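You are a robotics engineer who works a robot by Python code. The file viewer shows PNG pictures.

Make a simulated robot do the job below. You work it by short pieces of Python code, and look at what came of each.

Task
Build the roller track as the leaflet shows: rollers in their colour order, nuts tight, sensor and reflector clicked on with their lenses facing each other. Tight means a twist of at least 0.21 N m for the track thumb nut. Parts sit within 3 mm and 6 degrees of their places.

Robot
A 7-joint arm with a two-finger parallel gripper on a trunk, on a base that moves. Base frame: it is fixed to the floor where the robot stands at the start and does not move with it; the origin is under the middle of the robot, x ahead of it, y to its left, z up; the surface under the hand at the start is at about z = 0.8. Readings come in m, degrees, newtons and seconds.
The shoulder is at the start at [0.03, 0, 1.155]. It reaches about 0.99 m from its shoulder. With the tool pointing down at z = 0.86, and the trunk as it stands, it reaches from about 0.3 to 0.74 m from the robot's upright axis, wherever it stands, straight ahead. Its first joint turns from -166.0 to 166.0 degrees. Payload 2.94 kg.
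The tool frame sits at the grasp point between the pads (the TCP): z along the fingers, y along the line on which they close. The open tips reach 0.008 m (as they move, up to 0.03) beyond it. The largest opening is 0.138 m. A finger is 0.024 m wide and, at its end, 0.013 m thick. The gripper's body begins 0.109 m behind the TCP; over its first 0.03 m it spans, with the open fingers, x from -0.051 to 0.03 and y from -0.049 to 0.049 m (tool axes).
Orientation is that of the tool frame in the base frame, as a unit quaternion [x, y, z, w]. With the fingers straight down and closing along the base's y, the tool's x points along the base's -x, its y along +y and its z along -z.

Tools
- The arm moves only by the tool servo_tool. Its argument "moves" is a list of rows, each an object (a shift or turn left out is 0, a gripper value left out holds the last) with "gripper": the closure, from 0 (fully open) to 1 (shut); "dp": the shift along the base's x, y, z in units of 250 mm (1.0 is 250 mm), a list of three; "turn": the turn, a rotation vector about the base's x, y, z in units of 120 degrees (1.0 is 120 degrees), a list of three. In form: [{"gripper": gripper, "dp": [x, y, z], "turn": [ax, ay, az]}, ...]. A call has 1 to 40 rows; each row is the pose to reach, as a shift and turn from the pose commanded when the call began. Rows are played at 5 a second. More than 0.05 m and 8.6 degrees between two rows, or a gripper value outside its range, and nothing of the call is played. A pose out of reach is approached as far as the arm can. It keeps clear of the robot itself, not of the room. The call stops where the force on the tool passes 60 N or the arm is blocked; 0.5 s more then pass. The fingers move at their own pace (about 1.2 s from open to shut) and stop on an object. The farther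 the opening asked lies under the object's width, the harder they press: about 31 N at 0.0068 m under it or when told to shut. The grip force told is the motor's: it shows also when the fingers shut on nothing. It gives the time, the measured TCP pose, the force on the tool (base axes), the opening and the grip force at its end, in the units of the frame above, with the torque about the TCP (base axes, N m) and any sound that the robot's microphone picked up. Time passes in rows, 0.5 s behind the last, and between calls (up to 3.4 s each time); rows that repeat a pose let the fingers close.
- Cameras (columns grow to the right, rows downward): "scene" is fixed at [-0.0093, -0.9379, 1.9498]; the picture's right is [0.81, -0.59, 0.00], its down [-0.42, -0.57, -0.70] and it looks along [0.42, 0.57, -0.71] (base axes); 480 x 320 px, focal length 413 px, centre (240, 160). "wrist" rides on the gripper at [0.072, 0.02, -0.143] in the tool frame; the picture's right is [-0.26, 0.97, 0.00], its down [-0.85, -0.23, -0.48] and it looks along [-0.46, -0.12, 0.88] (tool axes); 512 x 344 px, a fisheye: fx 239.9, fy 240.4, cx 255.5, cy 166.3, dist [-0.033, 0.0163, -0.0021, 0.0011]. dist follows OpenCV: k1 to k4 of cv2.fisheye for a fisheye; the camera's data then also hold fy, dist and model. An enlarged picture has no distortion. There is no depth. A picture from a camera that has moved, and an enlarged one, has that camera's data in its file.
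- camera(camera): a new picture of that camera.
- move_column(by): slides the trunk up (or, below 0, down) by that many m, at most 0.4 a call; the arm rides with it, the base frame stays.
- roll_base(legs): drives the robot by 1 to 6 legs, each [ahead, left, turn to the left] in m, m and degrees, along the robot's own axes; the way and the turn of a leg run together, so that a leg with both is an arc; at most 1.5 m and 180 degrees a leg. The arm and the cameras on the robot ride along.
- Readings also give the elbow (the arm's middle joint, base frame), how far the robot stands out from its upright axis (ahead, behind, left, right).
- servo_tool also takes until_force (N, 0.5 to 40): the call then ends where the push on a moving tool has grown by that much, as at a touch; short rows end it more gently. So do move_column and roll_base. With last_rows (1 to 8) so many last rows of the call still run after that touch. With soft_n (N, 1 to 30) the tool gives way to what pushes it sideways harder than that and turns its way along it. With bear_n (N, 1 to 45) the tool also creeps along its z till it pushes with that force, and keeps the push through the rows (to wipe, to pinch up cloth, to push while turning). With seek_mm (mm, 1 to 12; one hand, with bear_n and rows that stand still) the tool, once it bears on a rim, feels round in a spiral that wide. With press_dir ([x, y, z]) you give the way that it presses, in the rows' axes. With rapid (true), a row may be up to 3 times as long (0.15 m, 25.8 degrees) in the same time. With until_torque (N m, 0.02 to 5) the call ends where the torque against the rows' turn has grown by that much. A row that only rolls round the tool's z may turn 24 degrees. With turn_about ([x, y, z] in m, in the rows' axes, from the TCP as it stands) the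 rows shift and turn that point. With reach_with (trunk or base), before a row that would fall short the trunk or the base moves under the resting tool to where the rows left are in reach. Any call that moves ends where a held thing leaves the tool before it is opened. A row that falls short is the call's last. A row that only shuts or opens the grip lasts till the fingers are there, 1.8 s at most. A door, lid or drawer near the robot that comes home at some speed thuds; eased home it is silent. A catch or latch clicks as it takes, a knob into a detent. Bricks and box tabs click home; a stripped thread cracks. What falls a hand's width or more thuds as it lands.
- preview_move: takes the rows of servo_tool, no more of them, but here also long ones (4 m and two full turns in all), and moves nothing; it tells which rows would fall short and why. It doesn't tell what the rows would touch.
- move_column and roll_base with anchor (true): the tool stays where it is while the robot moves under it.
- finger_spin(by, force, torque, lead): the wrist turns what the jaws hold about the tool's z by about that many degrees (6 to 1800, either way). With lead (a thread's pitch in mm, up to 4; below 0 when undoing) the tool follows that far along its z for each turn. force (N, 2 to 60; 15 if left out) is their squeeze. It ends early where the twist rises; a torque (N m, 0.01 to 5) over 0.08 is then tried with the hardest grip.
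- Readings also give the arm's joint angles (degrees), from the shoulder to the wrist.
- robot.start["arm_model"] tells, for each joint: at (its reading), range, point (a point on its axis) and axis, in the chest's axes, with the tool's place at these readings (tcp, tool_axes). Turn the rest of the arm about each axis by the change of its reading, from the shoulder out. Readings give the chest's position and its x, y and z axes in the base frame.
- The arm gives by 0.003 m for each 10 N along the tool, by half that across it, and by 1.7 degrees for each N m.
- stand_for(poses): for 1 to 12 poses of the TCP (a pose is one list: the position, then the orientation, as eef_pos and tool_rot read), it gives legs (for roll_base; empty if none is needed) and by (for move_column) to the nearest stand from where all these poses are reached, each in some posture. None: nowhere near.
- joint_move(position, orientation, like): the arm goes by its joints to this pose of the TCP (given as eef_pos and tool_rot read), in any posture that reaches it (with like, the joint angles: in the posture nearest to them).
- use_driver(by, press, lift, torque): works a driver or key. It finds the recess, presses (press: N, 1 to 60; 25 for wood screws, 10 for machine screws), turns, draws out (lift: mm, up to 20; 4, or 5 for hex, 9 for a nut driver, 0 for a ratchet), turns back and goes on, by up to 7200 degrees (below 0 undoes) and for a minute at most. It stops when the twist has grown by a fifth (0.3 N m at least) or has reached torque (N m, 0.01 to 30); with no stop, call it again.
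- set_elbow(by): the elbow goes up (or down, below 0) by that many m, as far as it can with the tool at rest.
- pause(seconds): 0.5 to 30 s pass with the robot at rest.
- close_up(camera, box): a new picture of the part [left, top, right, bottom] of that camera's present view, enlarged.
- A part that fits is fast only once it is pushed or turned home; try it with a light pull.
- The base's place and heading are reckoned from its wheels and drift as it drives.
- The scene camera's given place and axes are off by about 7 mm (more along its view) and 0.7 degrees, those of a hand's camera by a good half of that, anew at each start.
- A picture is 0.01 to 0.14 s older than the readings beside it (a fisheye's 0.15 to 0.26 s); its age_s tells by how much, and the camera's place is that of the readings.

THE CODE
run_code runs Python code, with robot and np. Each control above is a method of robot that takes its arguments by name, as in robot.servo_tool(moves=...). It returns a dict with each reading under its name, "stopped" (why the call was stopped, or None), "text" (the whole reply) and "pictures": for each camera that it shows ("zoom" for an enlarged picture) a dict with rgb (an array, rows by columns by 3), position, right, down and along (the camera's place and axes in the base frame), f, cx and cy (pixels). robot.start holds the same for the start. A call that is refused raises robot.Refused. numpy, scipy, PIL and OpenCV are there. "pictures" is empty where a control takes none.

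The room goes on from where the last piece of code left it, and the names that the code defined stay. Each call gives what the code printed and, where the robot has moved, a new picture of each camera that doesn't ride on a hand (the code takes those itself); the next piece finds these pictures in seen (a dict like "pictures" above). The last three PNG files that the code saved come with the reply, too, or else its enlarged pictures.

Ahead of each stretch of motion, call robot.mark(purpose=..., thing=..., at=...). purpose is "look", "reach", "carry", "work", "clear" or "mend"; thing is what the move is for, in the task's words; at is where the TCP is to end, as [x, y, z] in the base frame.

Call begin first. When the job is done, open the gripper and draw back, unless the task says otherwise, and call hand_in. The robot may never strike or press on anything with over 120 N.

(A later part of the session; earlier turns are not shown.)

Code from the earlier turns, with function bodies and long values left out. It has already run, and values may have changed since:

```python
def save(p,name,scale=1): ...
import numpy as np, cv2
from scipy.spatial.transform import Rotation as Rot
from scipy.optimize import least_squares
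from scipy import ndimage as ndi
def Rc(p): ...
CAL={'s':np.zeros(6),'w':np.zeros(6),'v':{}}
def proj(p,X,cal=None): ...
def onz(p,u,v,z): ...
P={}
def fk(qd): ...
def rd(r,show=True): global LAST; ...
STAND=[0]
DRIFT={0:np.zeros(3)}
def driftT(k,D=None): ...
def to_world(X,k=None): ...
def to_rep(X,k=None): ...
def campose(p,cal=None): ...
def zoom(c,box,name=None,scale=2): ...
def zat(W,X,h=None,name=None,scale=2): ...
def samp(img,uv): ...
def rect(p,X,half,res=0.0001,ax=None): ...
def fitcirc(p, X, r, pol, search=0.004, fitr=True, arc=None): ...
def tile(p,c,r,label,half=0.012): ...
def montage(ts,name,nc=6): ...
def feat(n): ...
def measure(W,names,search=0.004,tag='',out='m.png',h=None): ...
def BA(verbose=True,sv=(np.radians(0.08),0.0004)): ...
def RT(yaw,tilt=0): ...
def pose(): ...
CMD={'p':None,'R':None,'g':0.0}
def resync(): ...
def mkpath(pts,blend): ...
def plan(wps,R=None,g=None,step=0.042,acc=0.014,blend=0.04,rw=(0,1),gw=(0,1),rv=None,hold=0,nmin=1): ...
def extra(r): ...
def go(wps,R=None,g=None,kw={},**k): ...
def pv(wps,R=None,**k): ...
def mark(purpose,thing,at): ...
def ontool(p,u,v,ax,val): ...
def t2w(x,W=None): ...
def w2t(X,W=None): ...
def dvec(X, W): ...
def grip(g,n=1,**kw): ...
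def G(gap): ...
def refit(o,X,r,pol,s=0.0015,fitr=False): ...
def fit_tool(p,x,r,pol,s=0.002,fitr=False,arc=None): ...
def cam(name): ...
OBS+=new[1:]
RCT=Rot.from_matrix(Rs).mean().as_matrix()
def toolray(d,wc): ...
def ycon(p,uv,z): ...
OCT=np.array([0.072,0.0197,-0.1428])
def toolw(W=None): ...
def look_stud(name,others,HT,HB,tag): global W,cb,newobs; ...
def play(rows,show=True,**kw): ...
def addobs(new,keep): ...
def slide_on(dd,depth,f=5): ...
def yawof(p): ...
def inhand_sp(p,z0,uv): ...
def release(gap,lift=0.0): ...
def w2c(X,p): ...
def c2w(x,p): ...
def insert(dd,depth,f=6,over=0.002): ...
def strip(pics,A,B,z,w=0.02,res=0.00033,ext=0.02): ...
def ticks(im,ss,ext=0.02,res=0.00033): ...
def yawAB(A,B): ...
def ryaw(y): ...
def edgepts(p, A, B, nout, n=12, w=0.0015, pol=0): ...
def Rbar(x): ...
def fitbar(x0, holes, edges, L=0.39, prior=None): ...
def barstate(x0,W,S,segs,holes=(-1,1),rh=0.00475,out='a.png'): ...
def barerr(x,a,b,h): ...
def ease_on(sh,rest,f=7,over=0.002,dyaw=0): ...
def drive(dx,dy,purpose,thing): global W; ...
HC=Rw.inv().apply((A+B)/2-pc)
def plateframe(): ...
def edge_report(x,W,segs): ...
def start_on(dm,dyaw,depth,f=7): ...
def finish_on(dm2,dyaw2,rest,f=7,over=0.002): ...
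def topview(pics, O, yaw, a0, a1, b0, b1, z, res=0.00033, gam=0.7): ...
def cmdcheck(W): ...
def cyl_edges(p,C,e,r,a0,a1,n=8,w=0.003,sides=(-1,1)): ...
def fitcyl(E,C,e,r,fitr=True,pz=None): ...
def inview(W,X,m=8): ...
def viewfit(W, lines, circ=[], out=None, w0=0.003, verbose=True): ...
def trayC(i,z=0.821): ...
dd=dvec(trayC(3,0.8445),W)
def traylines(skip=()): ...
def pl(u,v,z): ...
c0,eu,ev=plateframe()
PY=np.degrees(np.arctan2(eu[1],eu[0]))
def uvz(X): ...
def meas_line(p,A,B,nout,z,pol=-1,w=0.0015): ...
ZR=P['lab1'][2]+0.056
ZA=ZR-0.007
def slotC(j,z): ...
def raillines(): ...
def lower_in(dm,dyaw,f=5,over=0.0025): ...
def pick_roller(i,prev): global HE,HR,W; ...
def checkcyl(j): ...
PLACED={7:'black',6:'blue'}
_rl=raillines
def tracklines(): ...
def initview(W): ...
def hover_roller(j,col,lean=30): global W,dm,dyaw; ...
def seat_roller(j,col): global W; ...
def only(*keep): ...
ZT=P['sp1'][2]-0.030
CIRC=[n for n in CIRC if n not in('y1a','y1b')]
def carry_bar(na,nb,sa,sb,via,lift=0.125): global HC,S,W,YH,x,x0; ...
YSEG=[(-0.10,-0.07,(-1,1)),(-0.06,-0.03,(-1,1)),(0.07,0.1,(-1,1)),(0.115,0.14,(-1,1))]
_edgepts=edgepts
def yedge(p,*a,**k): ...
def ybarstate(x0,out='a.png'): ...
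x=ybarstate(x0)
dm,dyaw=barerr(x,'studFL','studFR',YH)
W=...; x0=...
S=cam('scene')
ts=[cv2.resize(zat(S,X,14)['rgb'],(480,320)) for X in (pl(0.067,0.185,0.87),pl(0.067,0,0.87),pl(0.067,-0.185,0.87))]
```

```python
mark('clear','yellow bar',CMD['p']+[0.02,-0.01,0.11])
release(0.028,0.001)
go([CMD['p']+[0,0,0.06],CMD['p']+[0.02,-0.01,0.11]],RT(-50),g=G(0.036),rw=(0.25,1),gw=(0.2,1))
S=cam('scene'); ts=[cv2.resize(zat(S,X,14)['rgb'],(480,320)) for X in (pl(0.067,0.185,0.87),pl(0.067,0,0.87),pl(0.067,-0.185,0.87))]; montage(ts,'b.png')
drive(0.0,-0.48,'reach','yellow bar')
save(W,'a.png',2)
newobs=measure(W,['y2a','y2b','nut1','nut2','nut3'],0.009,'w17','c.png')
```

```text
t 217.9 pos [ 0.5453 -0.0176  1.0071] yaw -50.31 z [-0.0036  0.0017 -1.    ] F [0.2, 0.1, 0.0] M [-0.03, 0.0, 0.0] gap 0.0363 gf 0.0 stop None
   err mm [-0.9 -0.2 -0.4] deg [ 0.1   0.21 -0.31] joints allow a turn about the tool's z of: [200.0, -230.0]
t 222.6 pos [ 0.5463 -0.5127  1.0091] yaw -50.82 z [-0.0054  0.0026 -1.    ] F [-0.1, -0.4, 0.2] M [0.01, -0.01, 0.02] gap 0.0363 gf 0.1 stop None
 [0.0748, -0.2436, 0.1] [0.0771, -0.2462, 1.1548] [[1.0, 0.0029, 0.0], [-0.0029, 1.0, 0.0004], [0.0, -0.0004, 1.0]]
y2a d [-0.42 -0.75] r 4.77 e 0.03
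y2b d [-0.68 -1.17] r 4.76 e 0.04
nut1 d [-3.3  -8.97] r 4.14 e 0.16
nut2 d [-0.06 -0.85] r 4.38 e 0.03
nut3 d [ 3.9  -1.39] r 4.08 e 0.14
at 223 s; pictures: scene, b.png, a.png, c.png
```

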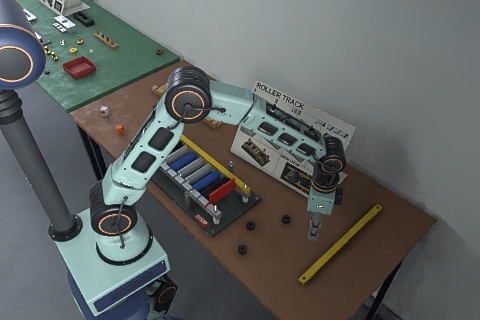

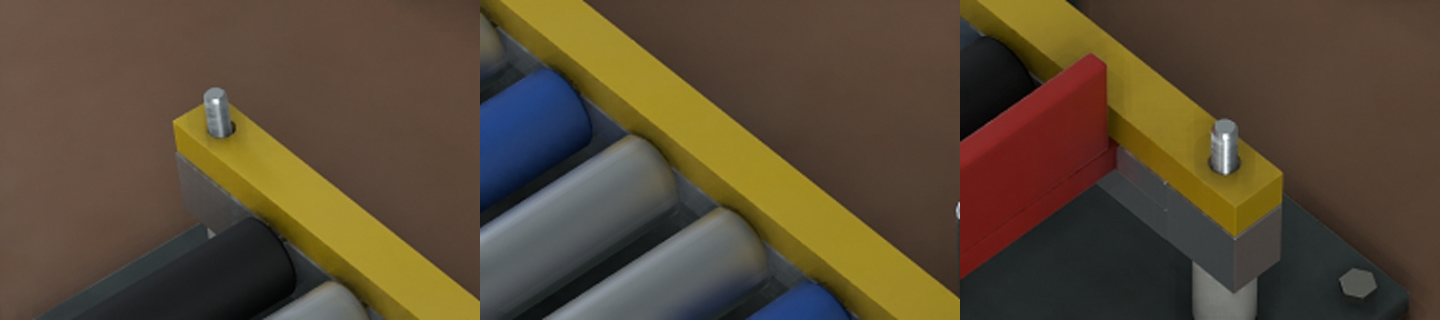

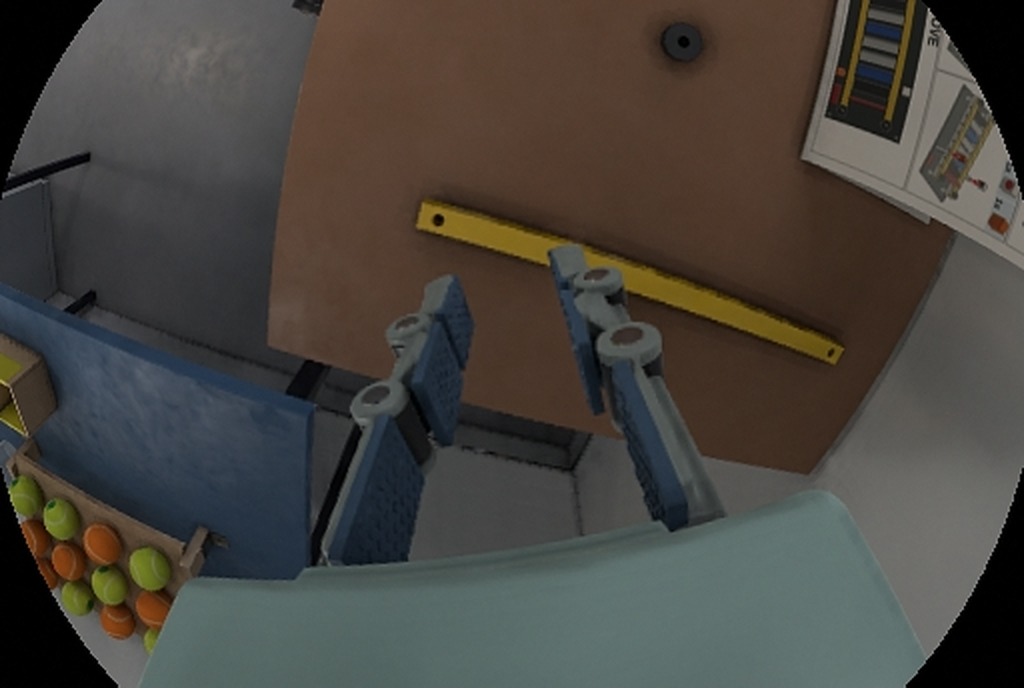

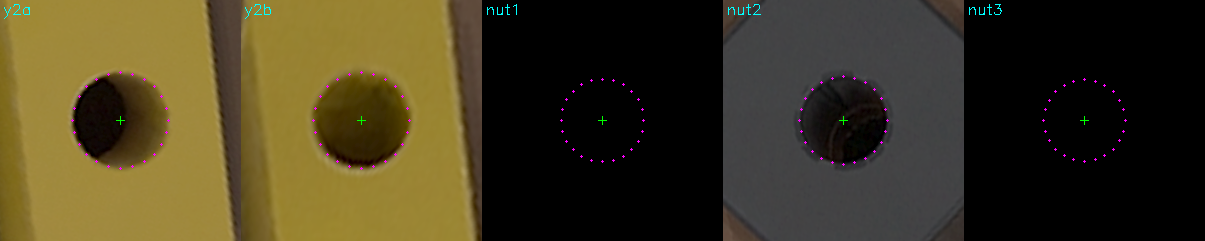

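```python
def refresh():
    global c0,eu,ev,PY,ZR,ZA,ZT
    c0,eu,ev=plateframe(); PY=np.degrees(np.arctan2(eu[1],eu[0])); ZR=P['lab1'][2]+0.056; ZA=ZR-0.007; ZT=P['sp1'][2]-0.030
    print('c0',c0,PY,'ZR',ZR,'ZT',ZT,{k:np.round(DRIFT[k]*[1e3,1e3,57.3],2).tolist() for k in DRIFT})
addobs(newobs,['y2a','y2b','nut2']); refresh(); dp,dr=cmdcheck(W)
assert np.linalg.norm(dp)<0.004
CMD['p']=CMD['p']+dp*[0.6,0.6,0]; CMD['R']=Rot.from_euler('z',dr[2]*0.7)*CMD['R']
C=(P['y2a']+P['y2b'])/2; Rn=RT(ryaw(yawAB(P['y2a'],P['y2b'])))
tg=to_rep(np.r_[C[:2],P['y2a'][2]+0.0222])
wps=[tg+[0,0,0.10],tg]; kw_=dict(rw=(0,0.75),blend=0.07)
r=pv(wps,Rn,**kw_); assert 'every row' in r['text']
mark('reach','yellow bar',tg)
rows=plan(wps,Rn,**kw_); rows+=[dict(rows[-1],gripper=G(0.008))]*2
r=play(rows); print(LAST['joint angles'])
W=cam('wrist'); save(W,'b.png',2)
S=cam('scene'); nS=measure(S,['y2a','y2b'],0.003,'s2','a.png')
```

```text
wrist [-0.2425  0.0111  0.3142] [-0.2996 -0.6126 -1.2049] view [-0.0176 -0.0498  0.0232] [ 0.0428 -0.0178 -0.0858]
c0 [ 0.4623 -0.0144  0.8933] 6.859910913547117 ZR 0.8628966963513692 ZT 0.797021270521197 {0: [0.0, -0.0, 0.0], 1: [-1.56, -0.01, 0.18], 2: [2.89, -3.19, 0.28], 3: [1.32, -2.25, 0.39], 4: [4.39, -1.76, 0.45]}
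true-cmd mm [ 0.86 -0.41  0.9 ] deg [ 0.01  0.4  -0.4 ]
every row is in reach
t 226.3 pos [ 0.7021 -0.5278  0.8338] yaw 6.42 z [-0.0021  0.0019 -1.    ] F [0.3, -0.1, -0.4] M [0.01, -0.01, 0.01] gap 0.0198 gf 31.0 stop None
   err mm [ 2.6 -0.1  0.7] deg [0.11 0.12 0.07] mean force: [0.56, 0.17, 0.42] | joints allow a turn about the tool's z of: [220.0, -160.0]
[25.0, 67.0, -1.5, 55.6, 1.6, 57.6, -32.7]
y2a d [ 0.22 -2.31] r 4.78 e 0.04
y2b d [ 0.25 -1.59] r 4.74 e 0.04
at 226 s; pictures: scene, b.png, a.png
```

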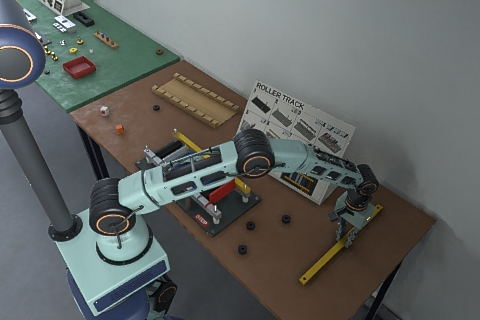

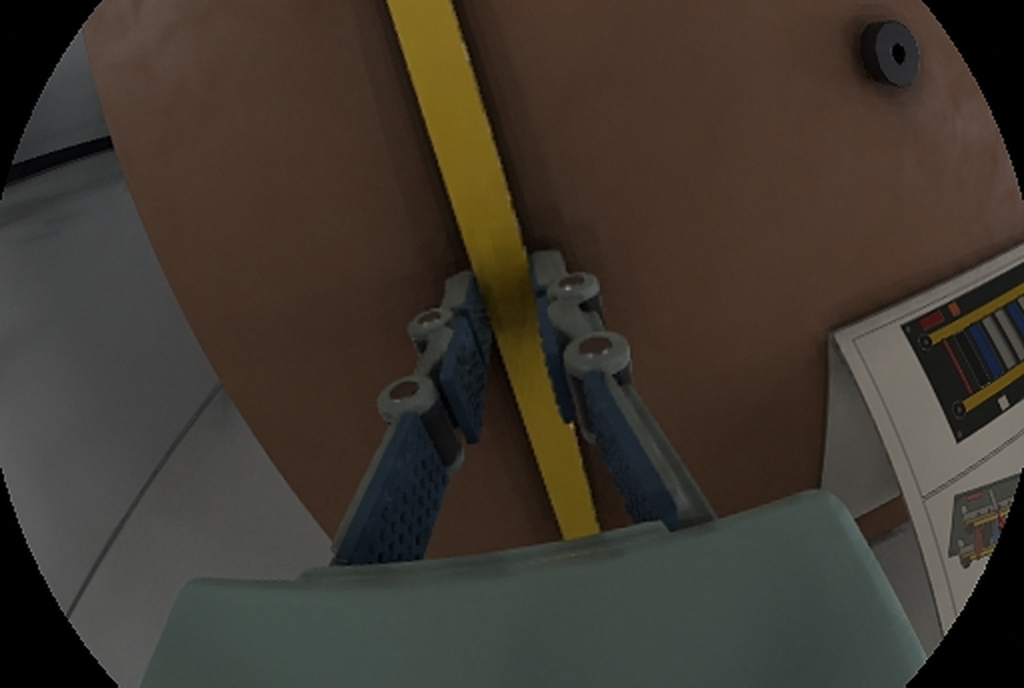

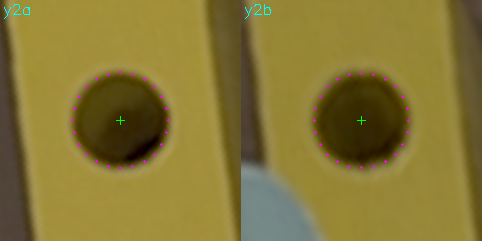

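```python
def tracklines():
    L=[l for l in _rl() if (l[0]-c0)@eu<0]
    for j,c in PLACED.items():
        if c!='black':
            C=slotC(j,ZA-0.0005); L.append((C-0.03*eu,C-0.005*eu,None,0.015,(-1,1))); L.append((C+0.015*eu,C+0.04*eu,None,0.015,(-1,1)))
    return L
def carry_bar(na,nb,sa,sb,via,lift=0.135):
    global W,S,HC,x0,x,YH
    A=onz(nS[0][0],nS[0][2],nS[0][3],P[na][2]); B=onz(nS[1][0],nS[1][2],nS[1][3],P[na][2])
    pc=to_world(CMD['p']); Rw=Rot.from_matrix(driftT(STAND[0])[0])*CMD['R']
    HC=Rw.inv().apply((A+B)/2-pc); dy=yawAB(A,B)-yawAB(P[na],P[nb]); print('bar top centre in tool',HC,dy)
    HC[1]=0
    Cs=(P[sa]+P[sb])/2; Rn=RT(ryaw(yawAB(P[sa],P[sb]))-dy)
    tg=to_rep(Cs+[0,0,0.013+YH])-Rn.apply(HC); print(tg)
    wps=[CMD['p']+[0,0,lift]]+via+[tg+[0,0,0.03],tg]
    kw_=dict(rw=(0.14,0.72),blend=0.05,step=0.036,acc=0.01)
    r=pv(wps,Rn,**kw_); assert 'every row' in r['text']
    mark('carry','yellow bar',tg-[0,0,0.043])
    r=go(wps,Rn,**kw_); print(LAST['joint angles'])
    W=cam('wrist'); S=cam('scene')
carry_bar('y2a','y2b','studNL','studNR',[[0.47,-0.24,0.978]])
ok=viewfit(W,tracklines(),CIRC,out='b.png',w0=0.004); cmdcheck(W)
x0=np.r_[t2w(HC,W),np.radians(yawAB(P['studNL'],P['studNR'])),0,0]
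zoom('scene',[125,125,245,215],'c.png',2)
x=ybarstate(x0); print(x0[:3]); dm,dyaw=barerr(x,'studNL','studNR',YH)
```

```text
bar top centre in tool [-0.     -0.002   0.0222] 0.1038563424816914
[ 0.3931 -0.023   0.9415]
every row is in reach
t 232.3 pos [ 0.3957 -0.0222  0.9419] yaw -83.68 z [-0.0045  0.004  -1.    ] F [0.3, -0.4, -0.4] M [-0.04, 0.01, 0.01] gap 0.0198 gf 30.7 stop None
   err mm [2.6 0.8 0.4] deg [0.23 0.26 0.02] joints allow a turn about the tool's z of: [110.0, -350.0]
[-44.6, 18.0, -8.0, 128.9, 5.1, 33.5, 116.6]
viewfit edges 92 med 0.17 out 0 circ ['postN', 'boltNR'] [0.36 0.6 ] v [ 0.06 -0.11  0.09] [-0.82 -2.8  -0.17] sd [0.68 0.33 0.47] True
true-cmd mm [ 0.46 -1.23  0.92] deg [0.31 0.36 0.06]
n edge 37 hole res [-0.3 -0.7 -0.9  0.3  0.5  0.5] edge rms 0.22 wscale 0.002 centre [ 0.396  -0.0214  0.9199] yaw -83.080 pitch 0.168
[ 0.3961 -0.0234  0.9202]
studNL [ -0.06  -0.86 -14.16] studNR [ -0.48  -1.17 -12.97] dyaw -0.067
at 232 s; pictures: scene, b.png, c.png, a.png
```

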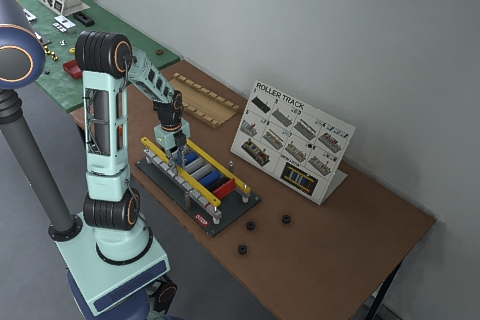

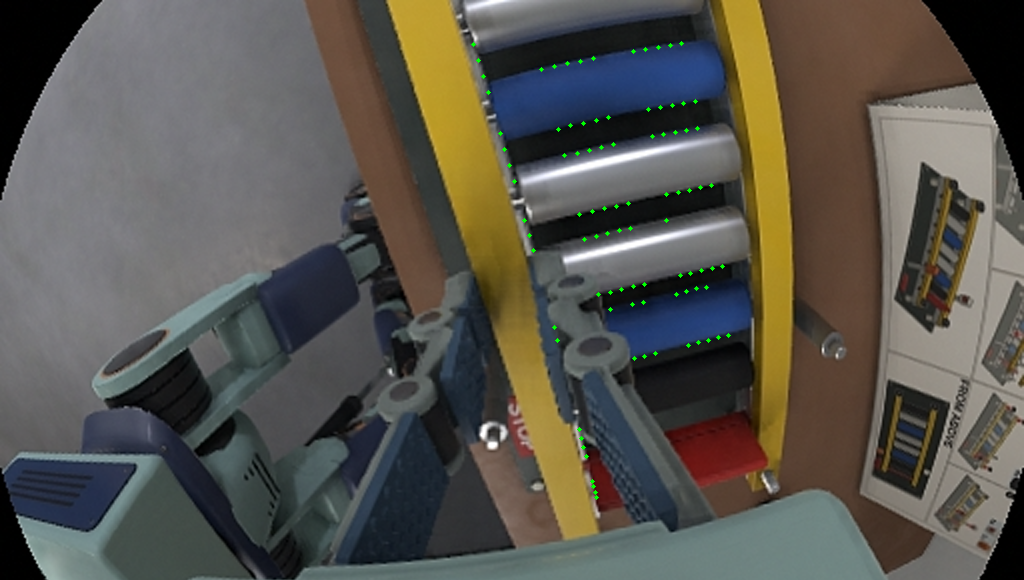

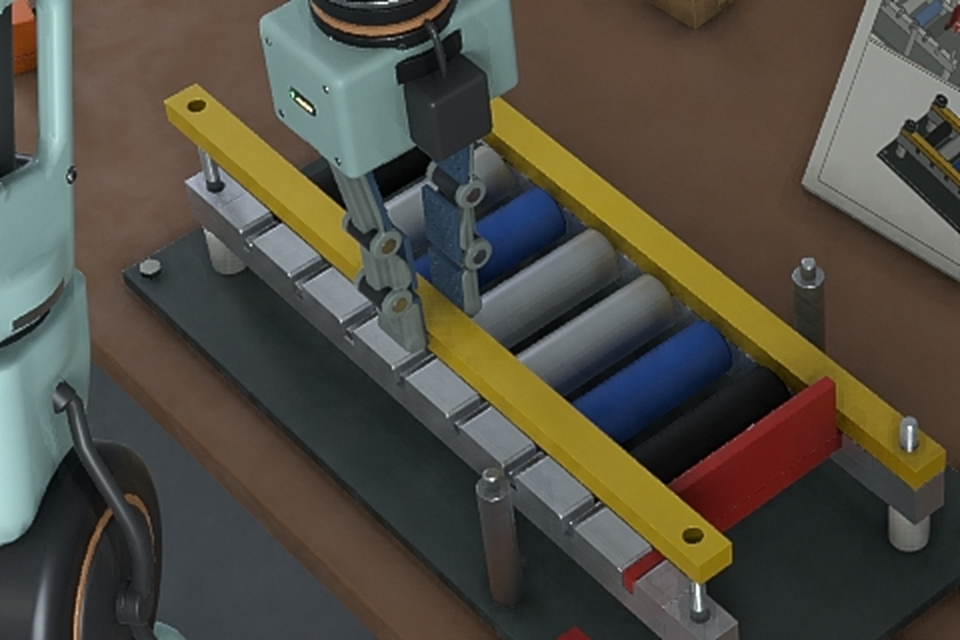

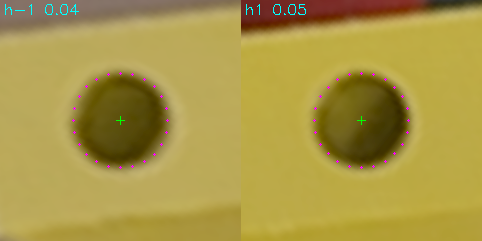

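```python
newobs=measure(W,['postN','postF','boltNR','studFR'],0.002,'w18','b.png')
```

```text
postN d [-0.05 -0.43] r 2.62 e 0.05
postF d [-1.27  0.71] r 3.21 e 0.08
boltNR d [0.59 0.04] r 5.16 e 0.12
studFR d [ 0.34 -0.33] r 2.98 e 0.04
at 232 s; pictures: b.png
```

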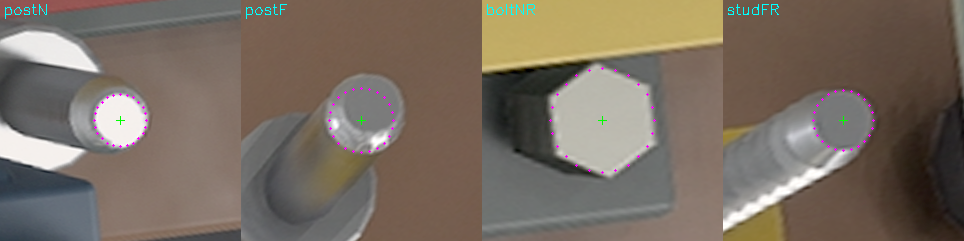

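```python
o=newobs[1]; X=onz(o[0],o[2],o[3],P['postF'][2])+[0.0016,-0.0008,0]
newobs[1],t=refit(o,X,0.0028,0,0.0003); montage([t],'b.png')
addobs(newobs,['postN','postF','boltNR','studFR']); refresh(); cmdcheck(W)
x0=np.r_[t2w(HC,W),np.radians(yawAB(P['studNL'],P['studNR'])),0,0]
x=ybarstate(x0); print(x0[:3]); dm,dyaw=barerr(x,'studNL','studNR',YH)
if abs(x[6])<0.035 and np.linalg.norm(dm[:2])<0.002:
    r=start_on(dm,dyaw,0.017,f=5)
    W=cam('wrist'); S=cam('scene'); newobs=measure(W,['postN','postF','boltNR','studFR'],0.003,'w19','b.png')
    zoom('scene',[125,125,245,215],'c.png',2)
```

```text
wrist [-0.2451  0.0067  0.3168] [-0.2586 -0.5869 -1.1495] view [-0.0542  0.0679 -0.0338] [ 0.0854 -0.4768 -0.4189]
c0 [ 0.4624 -0.0145  0.8932] 6.85718013766841 ZR 0.862767424063469 ZT 0.7969140580725433 {0: [0.0, -0.0, 0.0], 1: [-1.49, 0.0, 0.18], 2: [2.99, -3.14, 0.27], 3: [1.35, -2.25, 0.39], 4: [4.49, -3.02, 0.43]}
true-cmd mm [0.77 0.82 0.86] deg [ 0.19  0.53 -0.06]
n edge 46 hole res [ 0.6  0.2  0.5 -0.6  0.  -0.2] edge rms 1.54 wscale -0.011 centre [ 0.3963 -0.0211  0.9195] yaw -83.130 pitch 0.135
[ 0.3965 -0.0228  0.9202]
studNL [ -0.36  -1.07 -13.78] studNR [ -0.45  -1.49 -12.81] dyaw -0.021
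t 234.0 pos [ 0.3938 -0.0244  0.9112] yaw -83.68 z [-0.006   0.0053 -1.    ] F [0.4, 0.5, -1.3] M [-0.03, -0.01, 0.04] gap 0.0198 gf 30.8 stop None
   err mm [ 1.1 -0.1 -0. ] deg [0.31 0.34 0.04] joints allow a turn about the tool's z of: [110.0, -350.0]
went in 0.0170
postN d [0.03 2.57] r 2.62 e 0.05
postF d [-2.34  2.02] r 2.97 e 0.06
boltNR d [0.01 3.35] r 5.10 e 0.12
studFR d [-3.21  2.25] r 2.68 e 0.08
at 234 s; pictures: scene, a.png, b.png, c.png
```

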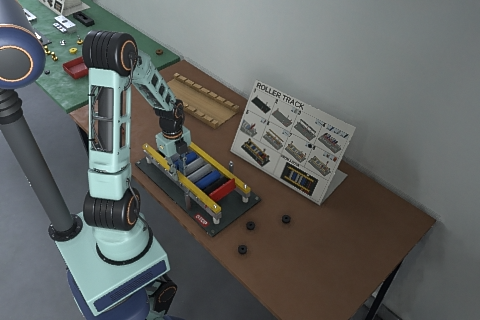

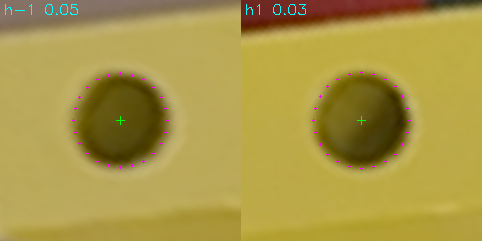

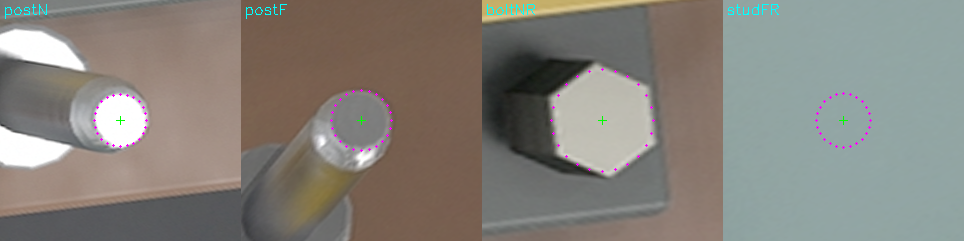

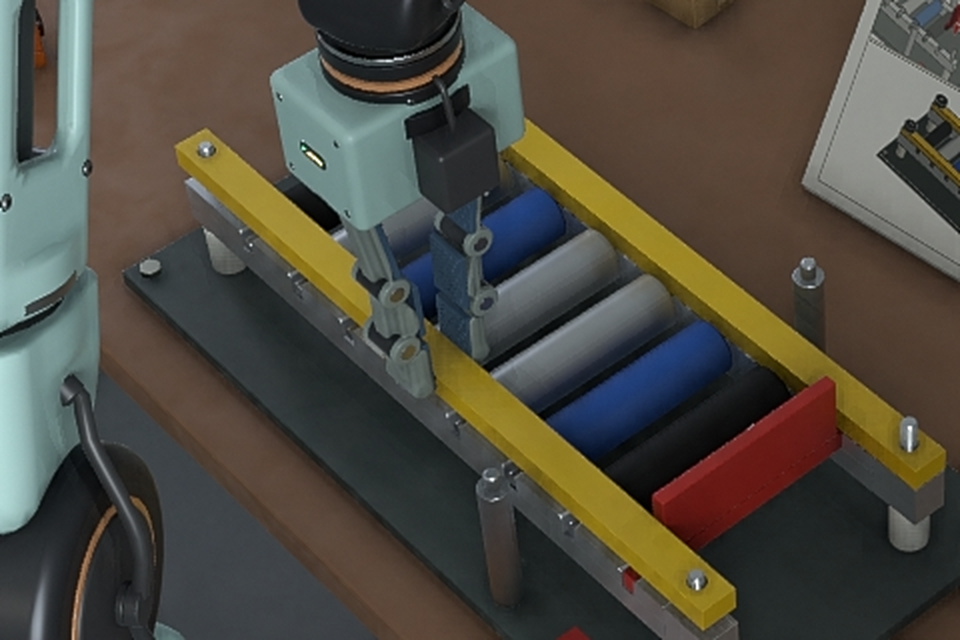

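```python
addobs(newobs,['postN','postF','boltNR']); cmdcheck(W)
x0=np.r_[t2w(HC,W),x[3]+np.radians(dyaw),x[4:6]]
zb=x0[2]; out=[]
for sv in (-1,1):
    p=zat(S,pl(-0.067,sv*0.195,zb))
    us=[]
    for sg in (1,):
        q=yedge(p,pl(-0.067+sg*0.01,sv*0.170,zb),pl(-0.067+sg*0.01,sv*0.206,zb),sg*eu,6,0.002,-1); us.append(np.median([uvz(onz(p,*k,zb))[0] for k in q])-sg*0.01)
    q=_edgepts(p,pl(-0.074,sv*0.21,zb),pl(-0.060,sv*0.21,zb),sv*ev,6,0.002,-1); vv=np.median([uvz(onz(p,*k,zb))[1] for k in q])-sv*0.21
    out.append((us[0]+0.067,vv)); print(sv,np.array(out[-1])*1e3)
E=[]
for a,b,_ in YSEG:
    R=Rbar(x0); p=zat(W,x0[:3]+R@[(a+b)/2,0,0],35)
    q=yedge(p,x0[:3]+R@[a,-0.01,0],x0[:3]+R@[b,-0.01,0],-R[:,1],6,0.002,-1)
    print(a,np.round(np.median([uvz(onz(p,*k,zb)) for k in q],0)*1e3,2))
print(uvz(x0[:3])*1e3)
```

```text
wrist [-0.2543  0.0072  0.3161] [-0.2585 -0.6143 -1.144 ] view [-0.1205  0.0564 -0.005 ] [ 0.3388 -0.0378  1.5486]
true-cmd mm [0.42 0.71 1.02] deg [0.18 0.49 0.02]
numpy/_core/fromnumeric.py:3860: RuntimeWarning: Mean of empty slice.
  return _methods._mean(a, axis=axis, dtype=dtype,
numpy/_core/_methods.py:144: RuntimeWarning: invalid value encountered in scalar divide
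  ret = ret.dtype.type(ret / rcount)
-1 [-0.9625     nan]
1 [-0.5886 -0.9696]
-0.1 [-76.78  83.26 890.02]
-0.06 [-76.79  43.23 890.02]
0.07 [-76.9  -86.57 890.02]
0.115 [ -76.92 -128.89  890.02]
[-67.0692  -1.7576 890.0227]
at 234 s; pictures: 1132_zoom.png, 1133_zoom.png, 1134_zoom.png
```

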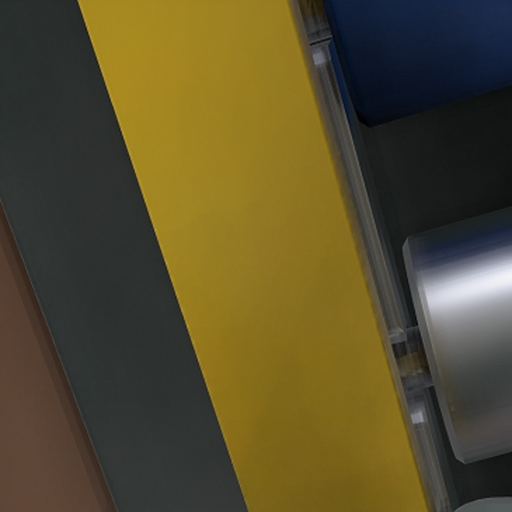

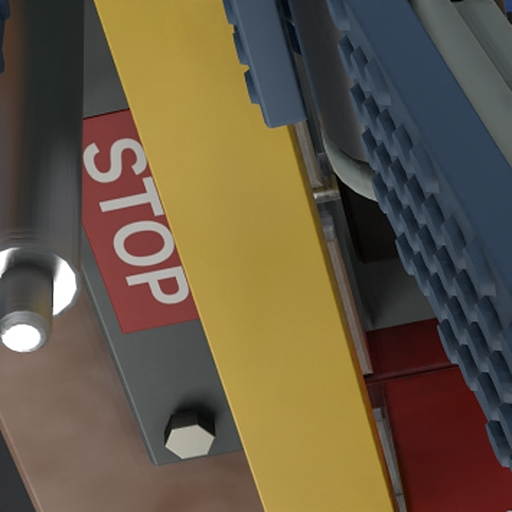

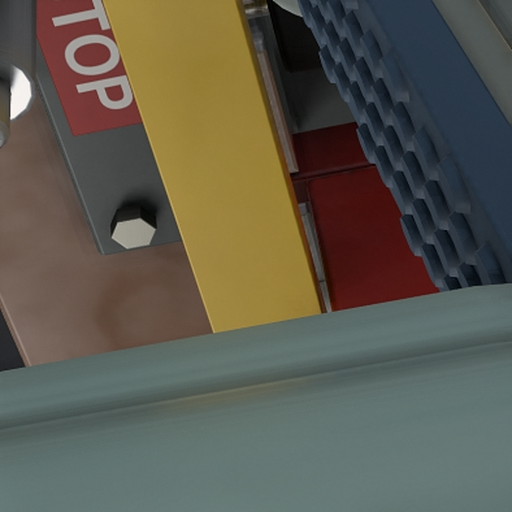

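```python
r=finish_on(np.array([-0.0001,-0.0002,0]),0,0.0138,f=5)
S=cam('scene'); ts=[cv2.resize(zat(S,X,14)['rgb'],(480,320)) for X in (pl(-0.067,0.185,0.87),pl(-0.067,0,0.87),pl(-0.067,-0.185,0.87))]; montage(ts,'c.png')
```

```text
t 235.3 pos [ 0.3937 -0.0246  0.9067] yaw -83.68 z [-0.006   0.0053 -1.    ] F [0.4, 0.5, -1.2] M [-0.01, 0.01, -0.02] gap 0.0198 gf 30.5 stop stopped in row 2: the force on the tool changed by as much as was asked; the commanded pose now lies on the row's line, as far along as the tool got
    joints allow a turn about the tool's z of: [110.0, -350.0] | 
went 0.0045 of 0.0138
at 235 s; pictures: scene, c.png
```

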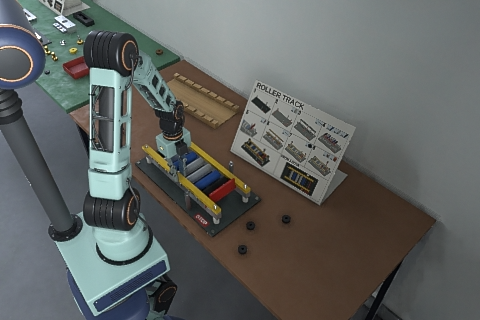

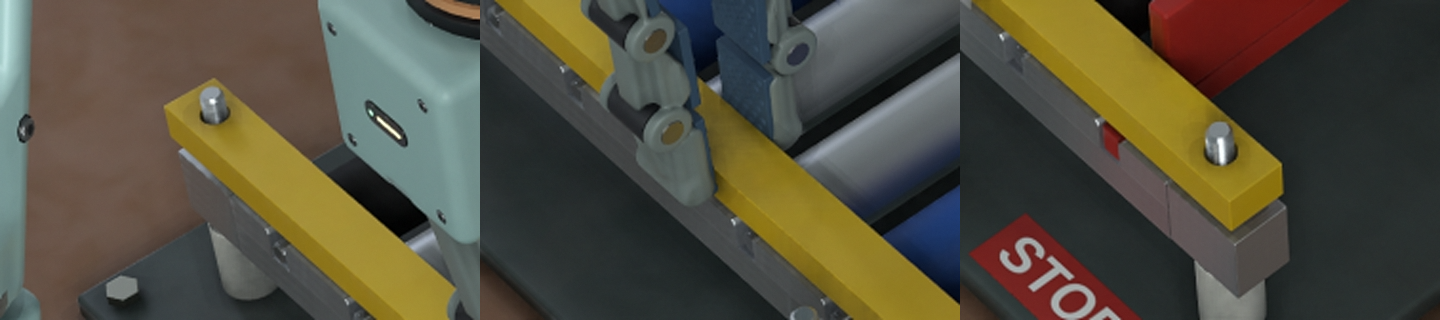

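```python
ts=[]
# height of the far bar's top as a reference for the bar's thickness
for n,z in [('studNL',0.8716+0.012),('studNR',0.8716+0.012),('studFR',ZR+0.012)]:
    X=np.r_[P[n][:2],z]; p=zat(S,X,10); az=np.degrees(np.arctan2(*(S['position']-X)[[1,0]]))
    c,r_,e=fitcirc(p,X,0.00475,1,0.002,False,(az-85,az+85)); print(n,np.round((uvz(c)-uvz(X))*1e3,2),e)
    t=tile(p,X,0.00475,n,0.012); ts.append(cv2.resize(t,(482,482)))
montage(ts,'a.png')
```

```text
studNL [-0.3  -0.33  0.  ] 0.10355107339739622
studNR [-0.47 -0.77  0.  ] 0.04079490049453588
studFR [1.21 0.96 0.  ] 0.06434232436004642
at 235 s; pictures: a.png
```

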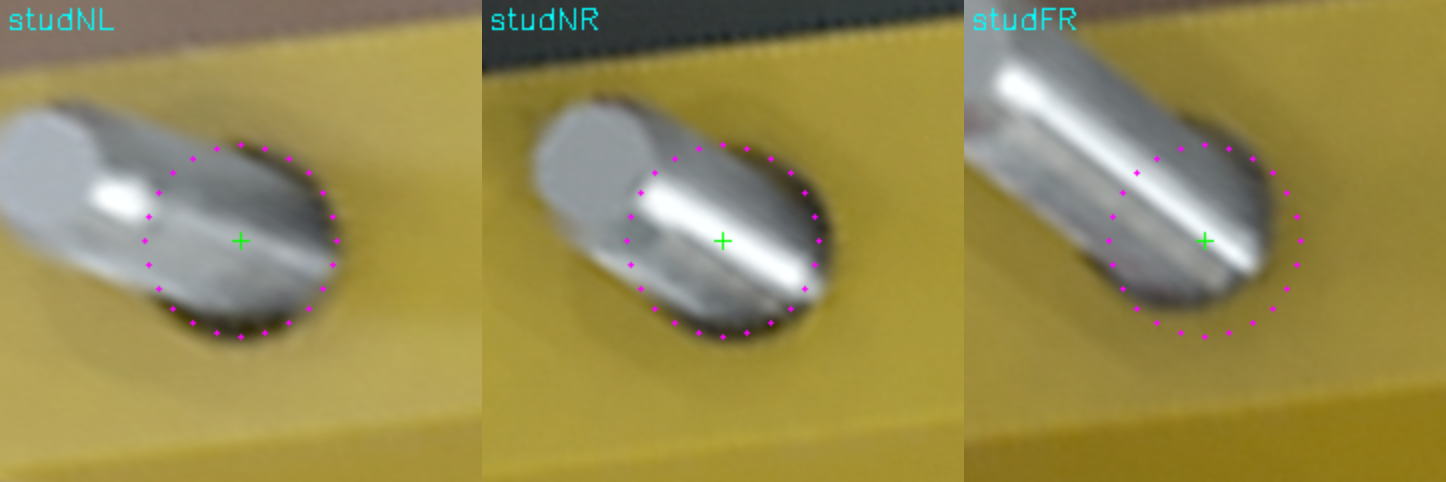

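```python
r=ease_on(np.array([0.0003,0.0008,0]),0.009,f=5)
S=cam('scene'); ts=[cv2.resize(zat(S,X,14)['rgb'],(480,320)) for X in (pl(-0.067,0.185,0.87),pl(-0.067,0,0.87),pl(-0.067,-0.185,0.87))]; montage(ts,'c.png')
```

```text
t 236.8 pos [ 0.3939 -0.0235  0.9001] yaw -83.68 z [-0.0031  0.0055 -1.    ] F [-0.4, 0.0, 1.0] M [-0.3, -0.03, -0.05] gap 0.0198 gf 30.6 stop stopped in row 3: the force on the tool changed by as much as was asked; the commanded pose now lies on the row's line, as far along as the tool got
    joints allow a turn about the tool's z of: [110.0, -350.0] | 
went 0.0066 of 0.0090
at 237 s; pictures: scene, c.png
```

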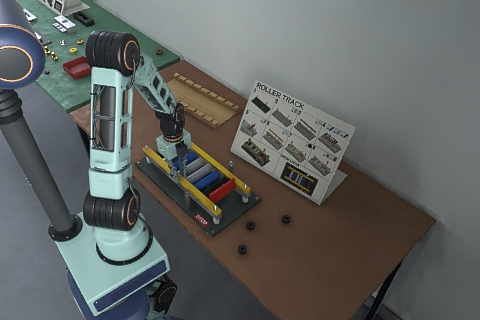

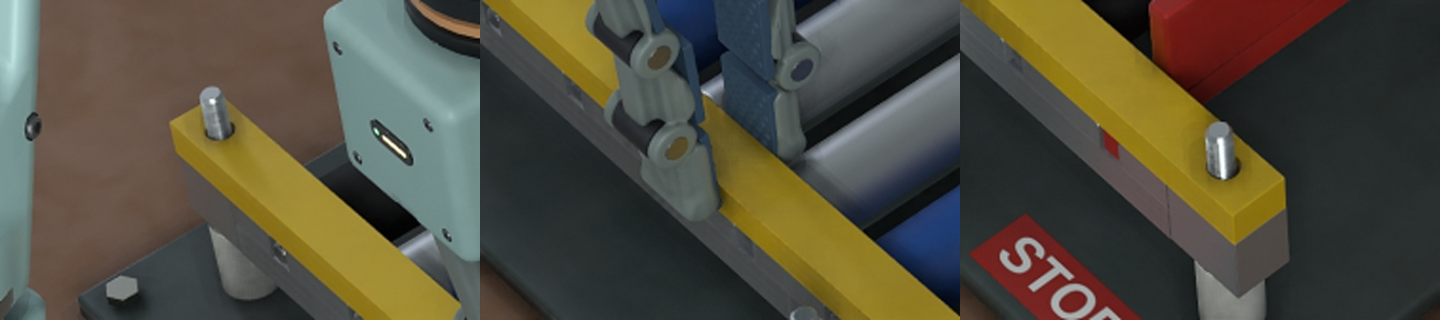

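```python
def nutshape(p,n,show=None):
    X=P[n]; th=np.radians(np.arange(0,360,3)); s=np.linspace(0.012,0.019,141)
    nn=np.c_[np.cos(th),np.sin(th),0*th]; pts=X+nn[:,None]*s[None,:,None]; uv=proj(p,pts)
    f=p['rgb'].astype(float); ch=ndi.gaussian_filter(f[...,0]-f[...,2],0.7)
    I=samp(ch,uv); Gd=ndi.gaussian_filter1d(np.gradient(I,axis=1),2,axis=1); rr=s[np.argmax(Gd,1)]
    o=campose(p)[1]; az=np.arctan2(*(X-o)[[1,0]]); m=np.cos(th-az)>0.15
    def model(x): 
        a=(th[m]-x[1]+np.pi/12)%(np.pi/6)-np.pi/12
        return x[0]/np.cos(a)+x[2]*np.cos(th[m])+x[3]*np.sin(th[m])
    best=min((least_squares(lambda x:(model(x)-rr[m])/0.0001,[0.015,a0,0,0],loss='cauchy',x_scale=[0.001,0.1,0.001,0.001]) for a0 in np.radians([0,10,20])),key=lambda z:z.cost)
    print(n,'apothem %.2f flat normal %.1f'%(best.x[0]*1e3,np.degrees(best.x[1])%30),np.round(best.x[2:]*1e3,2),'cost %.1f'%best.cost)
    return np.degrees(best.x[1])%30
NF={}; ts=[]
for n,tag in [('nut0','w2'),('nut1','w7'),('nut2','w12'),('nut3','w12'),('nut1','w8'),('nut2','w17'),('nut3','w8'),('nut0','w15')]:
    p=[o[0] for o in OBS if o[1]==n and o[4]==tag][0]; a=nutshape(p,n); NF.setdefault(n,a); ts.append(tile(p,P[n],0.015,n,0.02))
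montage(ts,'a.png',4); print(P['nut1'],ZT)
```

```text
nut0 apothem 14.48 flat normal 12.4 [0.02 0.05] cost 1.5
nut1 apothem 14.47 flat normal 1.4 [0.15 0.21] cost 4.3
nut2 apothem 14.50 flat normal 17.1 [0.07 0.09] cost 2.6
nut3 apothem 14.51 flat normal 17.1 [0.16 0.02] cost 1.5
nut1 apothem 14.48 flat normal 1.2 [0.09 0.29] cost 2.7
nut2 apothem 14.51 flat normal 17.0 [ 0.06 -0.03] cost 3.8
nut3 apothem 14.45 flat normal 17.1 [0.12 0.39] cost 10.2
nut0 apothem 14.51 flat normal 12.5 [-0.03  0.04] cost 2.4
[ 0.5016 -0.2985  0.812 ] 0.7969140580725433
at 237 s; pictures: a.png
```

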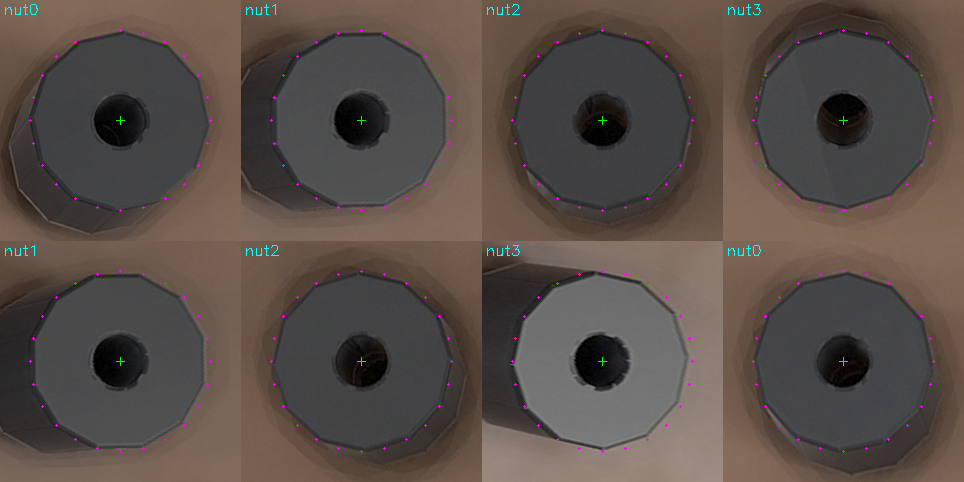

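```python
CIRC=['studNL','studNR','studFL','studFR','postN','postF','boltNL','boltNR','boltFR','boltFL','nut0','nut1','nut2','nut3']
def hover_nut(n,heading,via=[]):
    global W,dd,tg
    Rn=RT(ryaw(heading)); tg=to_rep(P[n]+[0,0,0.041])
    wps=[np.r_[CMD['p'][:2],0.975]]+via+[tg+[0,0,0.11],tg]; kw_=dict(rw=(0.12,0.85),blend=0.05,g=G(0.046),gw=(0.15,0.6))
    r=robot.preview_move(moves=plan(wps,Rn,**kw_)); assert 'every row' in r['text'],r['text']
    return wps,Rn,kw_
wps,Rn,kw_=hover_nut('nut3',17.1)
mark('clear','yellow bar',wps[0]); release(0.028)
mark('reach','thumb nut',tg-[0,0,0.02])
go(wps,Rn,**kw_); print(LAST['joint angles'])
W=cam('wrist'); save(W,'b.png',2)
newobs=measure(W,['nut3','nut1','nut2','boltNR','studNR','boltFR','studFR'],0.004,'w20','a.png')
S=cam('scene'); ts=[cv2.resize(zat(S,X,14)['rgb'],(480,320)) for X in (pl(-0.067,0.185,0.87),pl(-0.067,0,0.87),pl(-0.067,-0.185,0.87))]; montage(ts,'c.png')
```

```text
t 242.9 pos [ 0.4211 -0.3566  0.8521] yaw 16.55 z [-0.002  -0.0003 -1.    ] F [0.0, 1.3, 0.7] M [-0.04, 0.01, -0.01] gap 0.0457 gf 0.0 stop None
   err mm [ 2.2 -0.9 -0.9] deg [-0.02  0.11 -0.14] joints allow a turn about the tool's z of: [270.0, -200.0]
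[13.3, 29.5, -7.0, 135.3, 12.4, 15.8, -47.7]
nut3 d [1.61 0.85] r 4.41 e 0.06
nut1 d [2.04 1.08] r 4.41 e 0.03
nut2 d [-3.13 -2.31] r 4.43 e 0.14
boltNR d [1.69 1.05] r 5.36 e 0.12
studNR d [1.6  1.18] r 3.00 e 0.03
boltFR d [4.09 4.05] r 4.99 e 0.12
studFR d [-2.33 -2.04] r 2.96 e 0.14
at 243 s; pictures: scene, b.png, a.png, c.png
```

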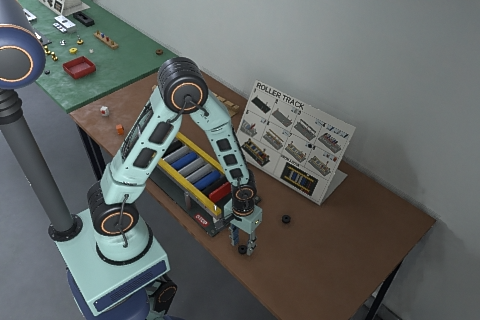

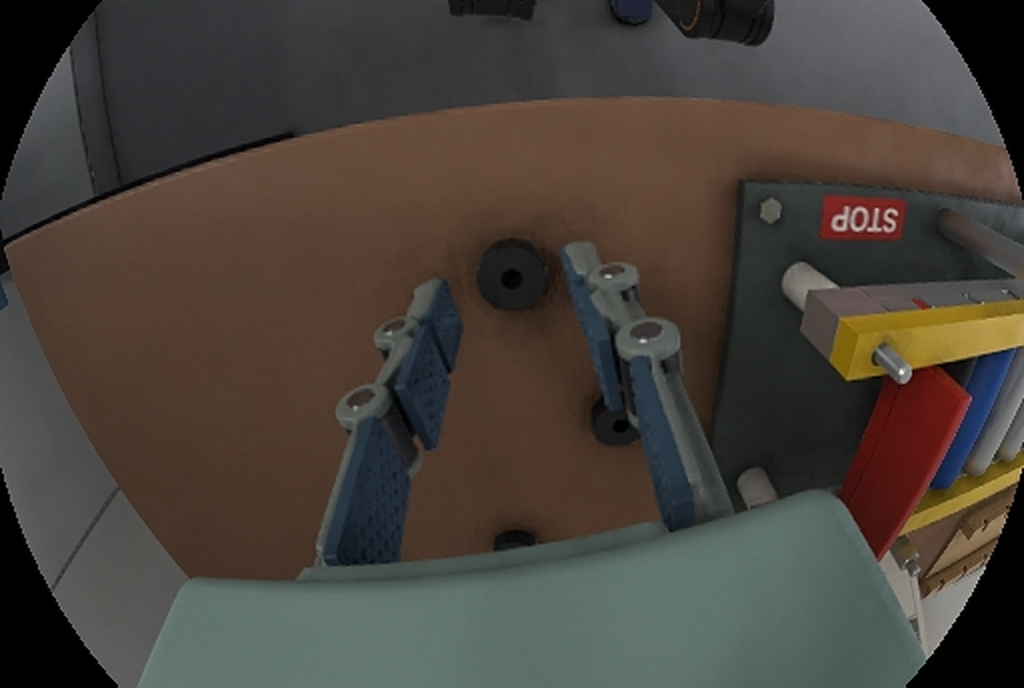

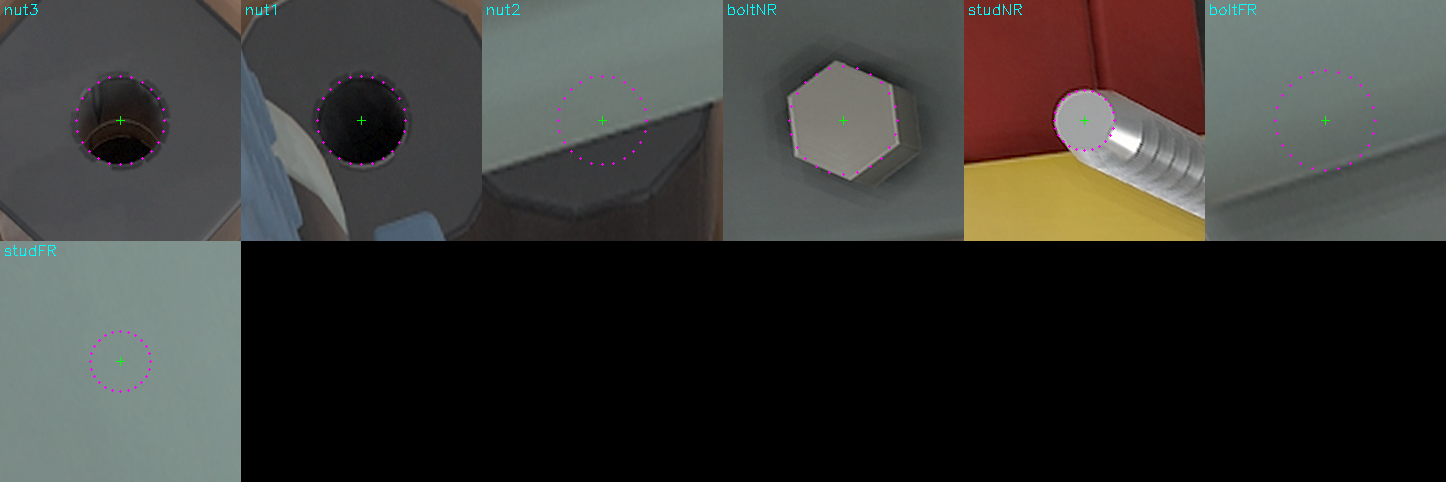

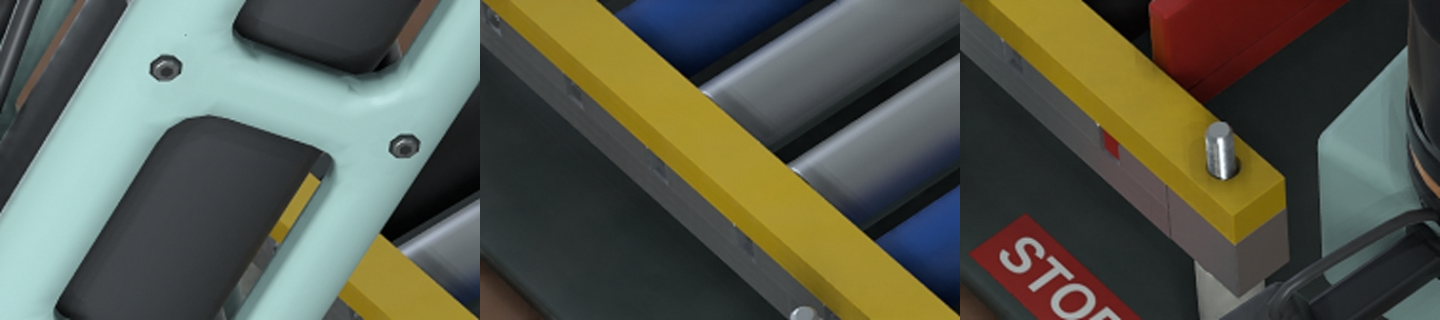

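```python
addobs(newobs,['nut3','nut1','boltNR','studNR']); refresh(); dp,dr=cmdcheck(W)
print('nut in tool',w2t(P['nut3'],W)*1e3,'cam in tool',(OCT+RCT@CAL['w'][3:])*1e3)
def grab_nut(n,heading):
    global W,HN
    dd=dvec(P[n]+[0,0,0.0205],W); dyaw=heading-yawof(W); print(dd*1e3,dyaw)
    assert np.linalg.norm(dd[:2])<0.004 and abs(dyaw)<2
    rows=plan([CMD['p']+dd*[1,1,0.25],CMD['p']+dd],Rot.from_euler('z',dyaw,degrees=True)*CMD['R'],g=G(0.040),step=0.015,acc=0.006)
    rows+=[dict(rows[-1],gripper=G(0.019))]*2
    r=play(rows)
    W=cam('wrist'); p=zat(W,t2w([0,0,0.02],W),40,'a.png',1.5)
    c,r_,e=fit_tool(p,[0,0,0.0205],0.0044,1,0.003,True); HN=w2t(c,p); print('nut in hand',HN*1e3,r_,e)
    montage([tile(p,c,r_,n,0.018)],'b.png')
grab_nut('nut3',17.1)
```

```text
wrist [-0.2426  0.0077  0.3065] [-0.2784 -0.7784 -1.3318] view [-0.0453  0.1386  0.026 ] [-0.5478 -0.2264 -0.0238]
c0 [ 0.4622 -0.0144  0.8932] 6.865276381144877 ZR 0.8627996415281088 ZT 0.7969540724935539 {0: [0.0, -0.0, 0.0], 1: [-1.54, -0.04, 0.18], 2: [2.79, -3.44, 0.29], 3: [1.33, -2.31, 0.4], 4: [4.26, -3.24, 0.41]}
true-cmd mm [ 0.36 -0.6   0.03] deg [-0.31  0.2  -0.13]
nut in tool [-0.4116  1.2404 40.8539] cam in tool [  73.3463   19.7721 -143.5997]
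[ -0.1037   1.0827 -20.3603] 0.12854795450595802
t 244.8 pos [ 0.4202 -0.3557  0.8319] yaw 16.91 z [-0.002  -0.0003 -1.    ] F [-0.7, -0.6, 0.7] M [0.02, 0.01, 0.0] gap 0.0287 gf 28.3 stop None
   err mm [ 1.4 -1.1 -0.7] deg [-0.02  0.11  0.09] mean force: [0.35, -0.09, 0.16] | joints allow a turn about the tool's z of: [270.0, -200.0]
nut in hand [-0.6499 -0.119  20.498 ] 0.004470282109392237 0.07671111901194322
at 245 s; pictures: scene, a.png, b.png
```

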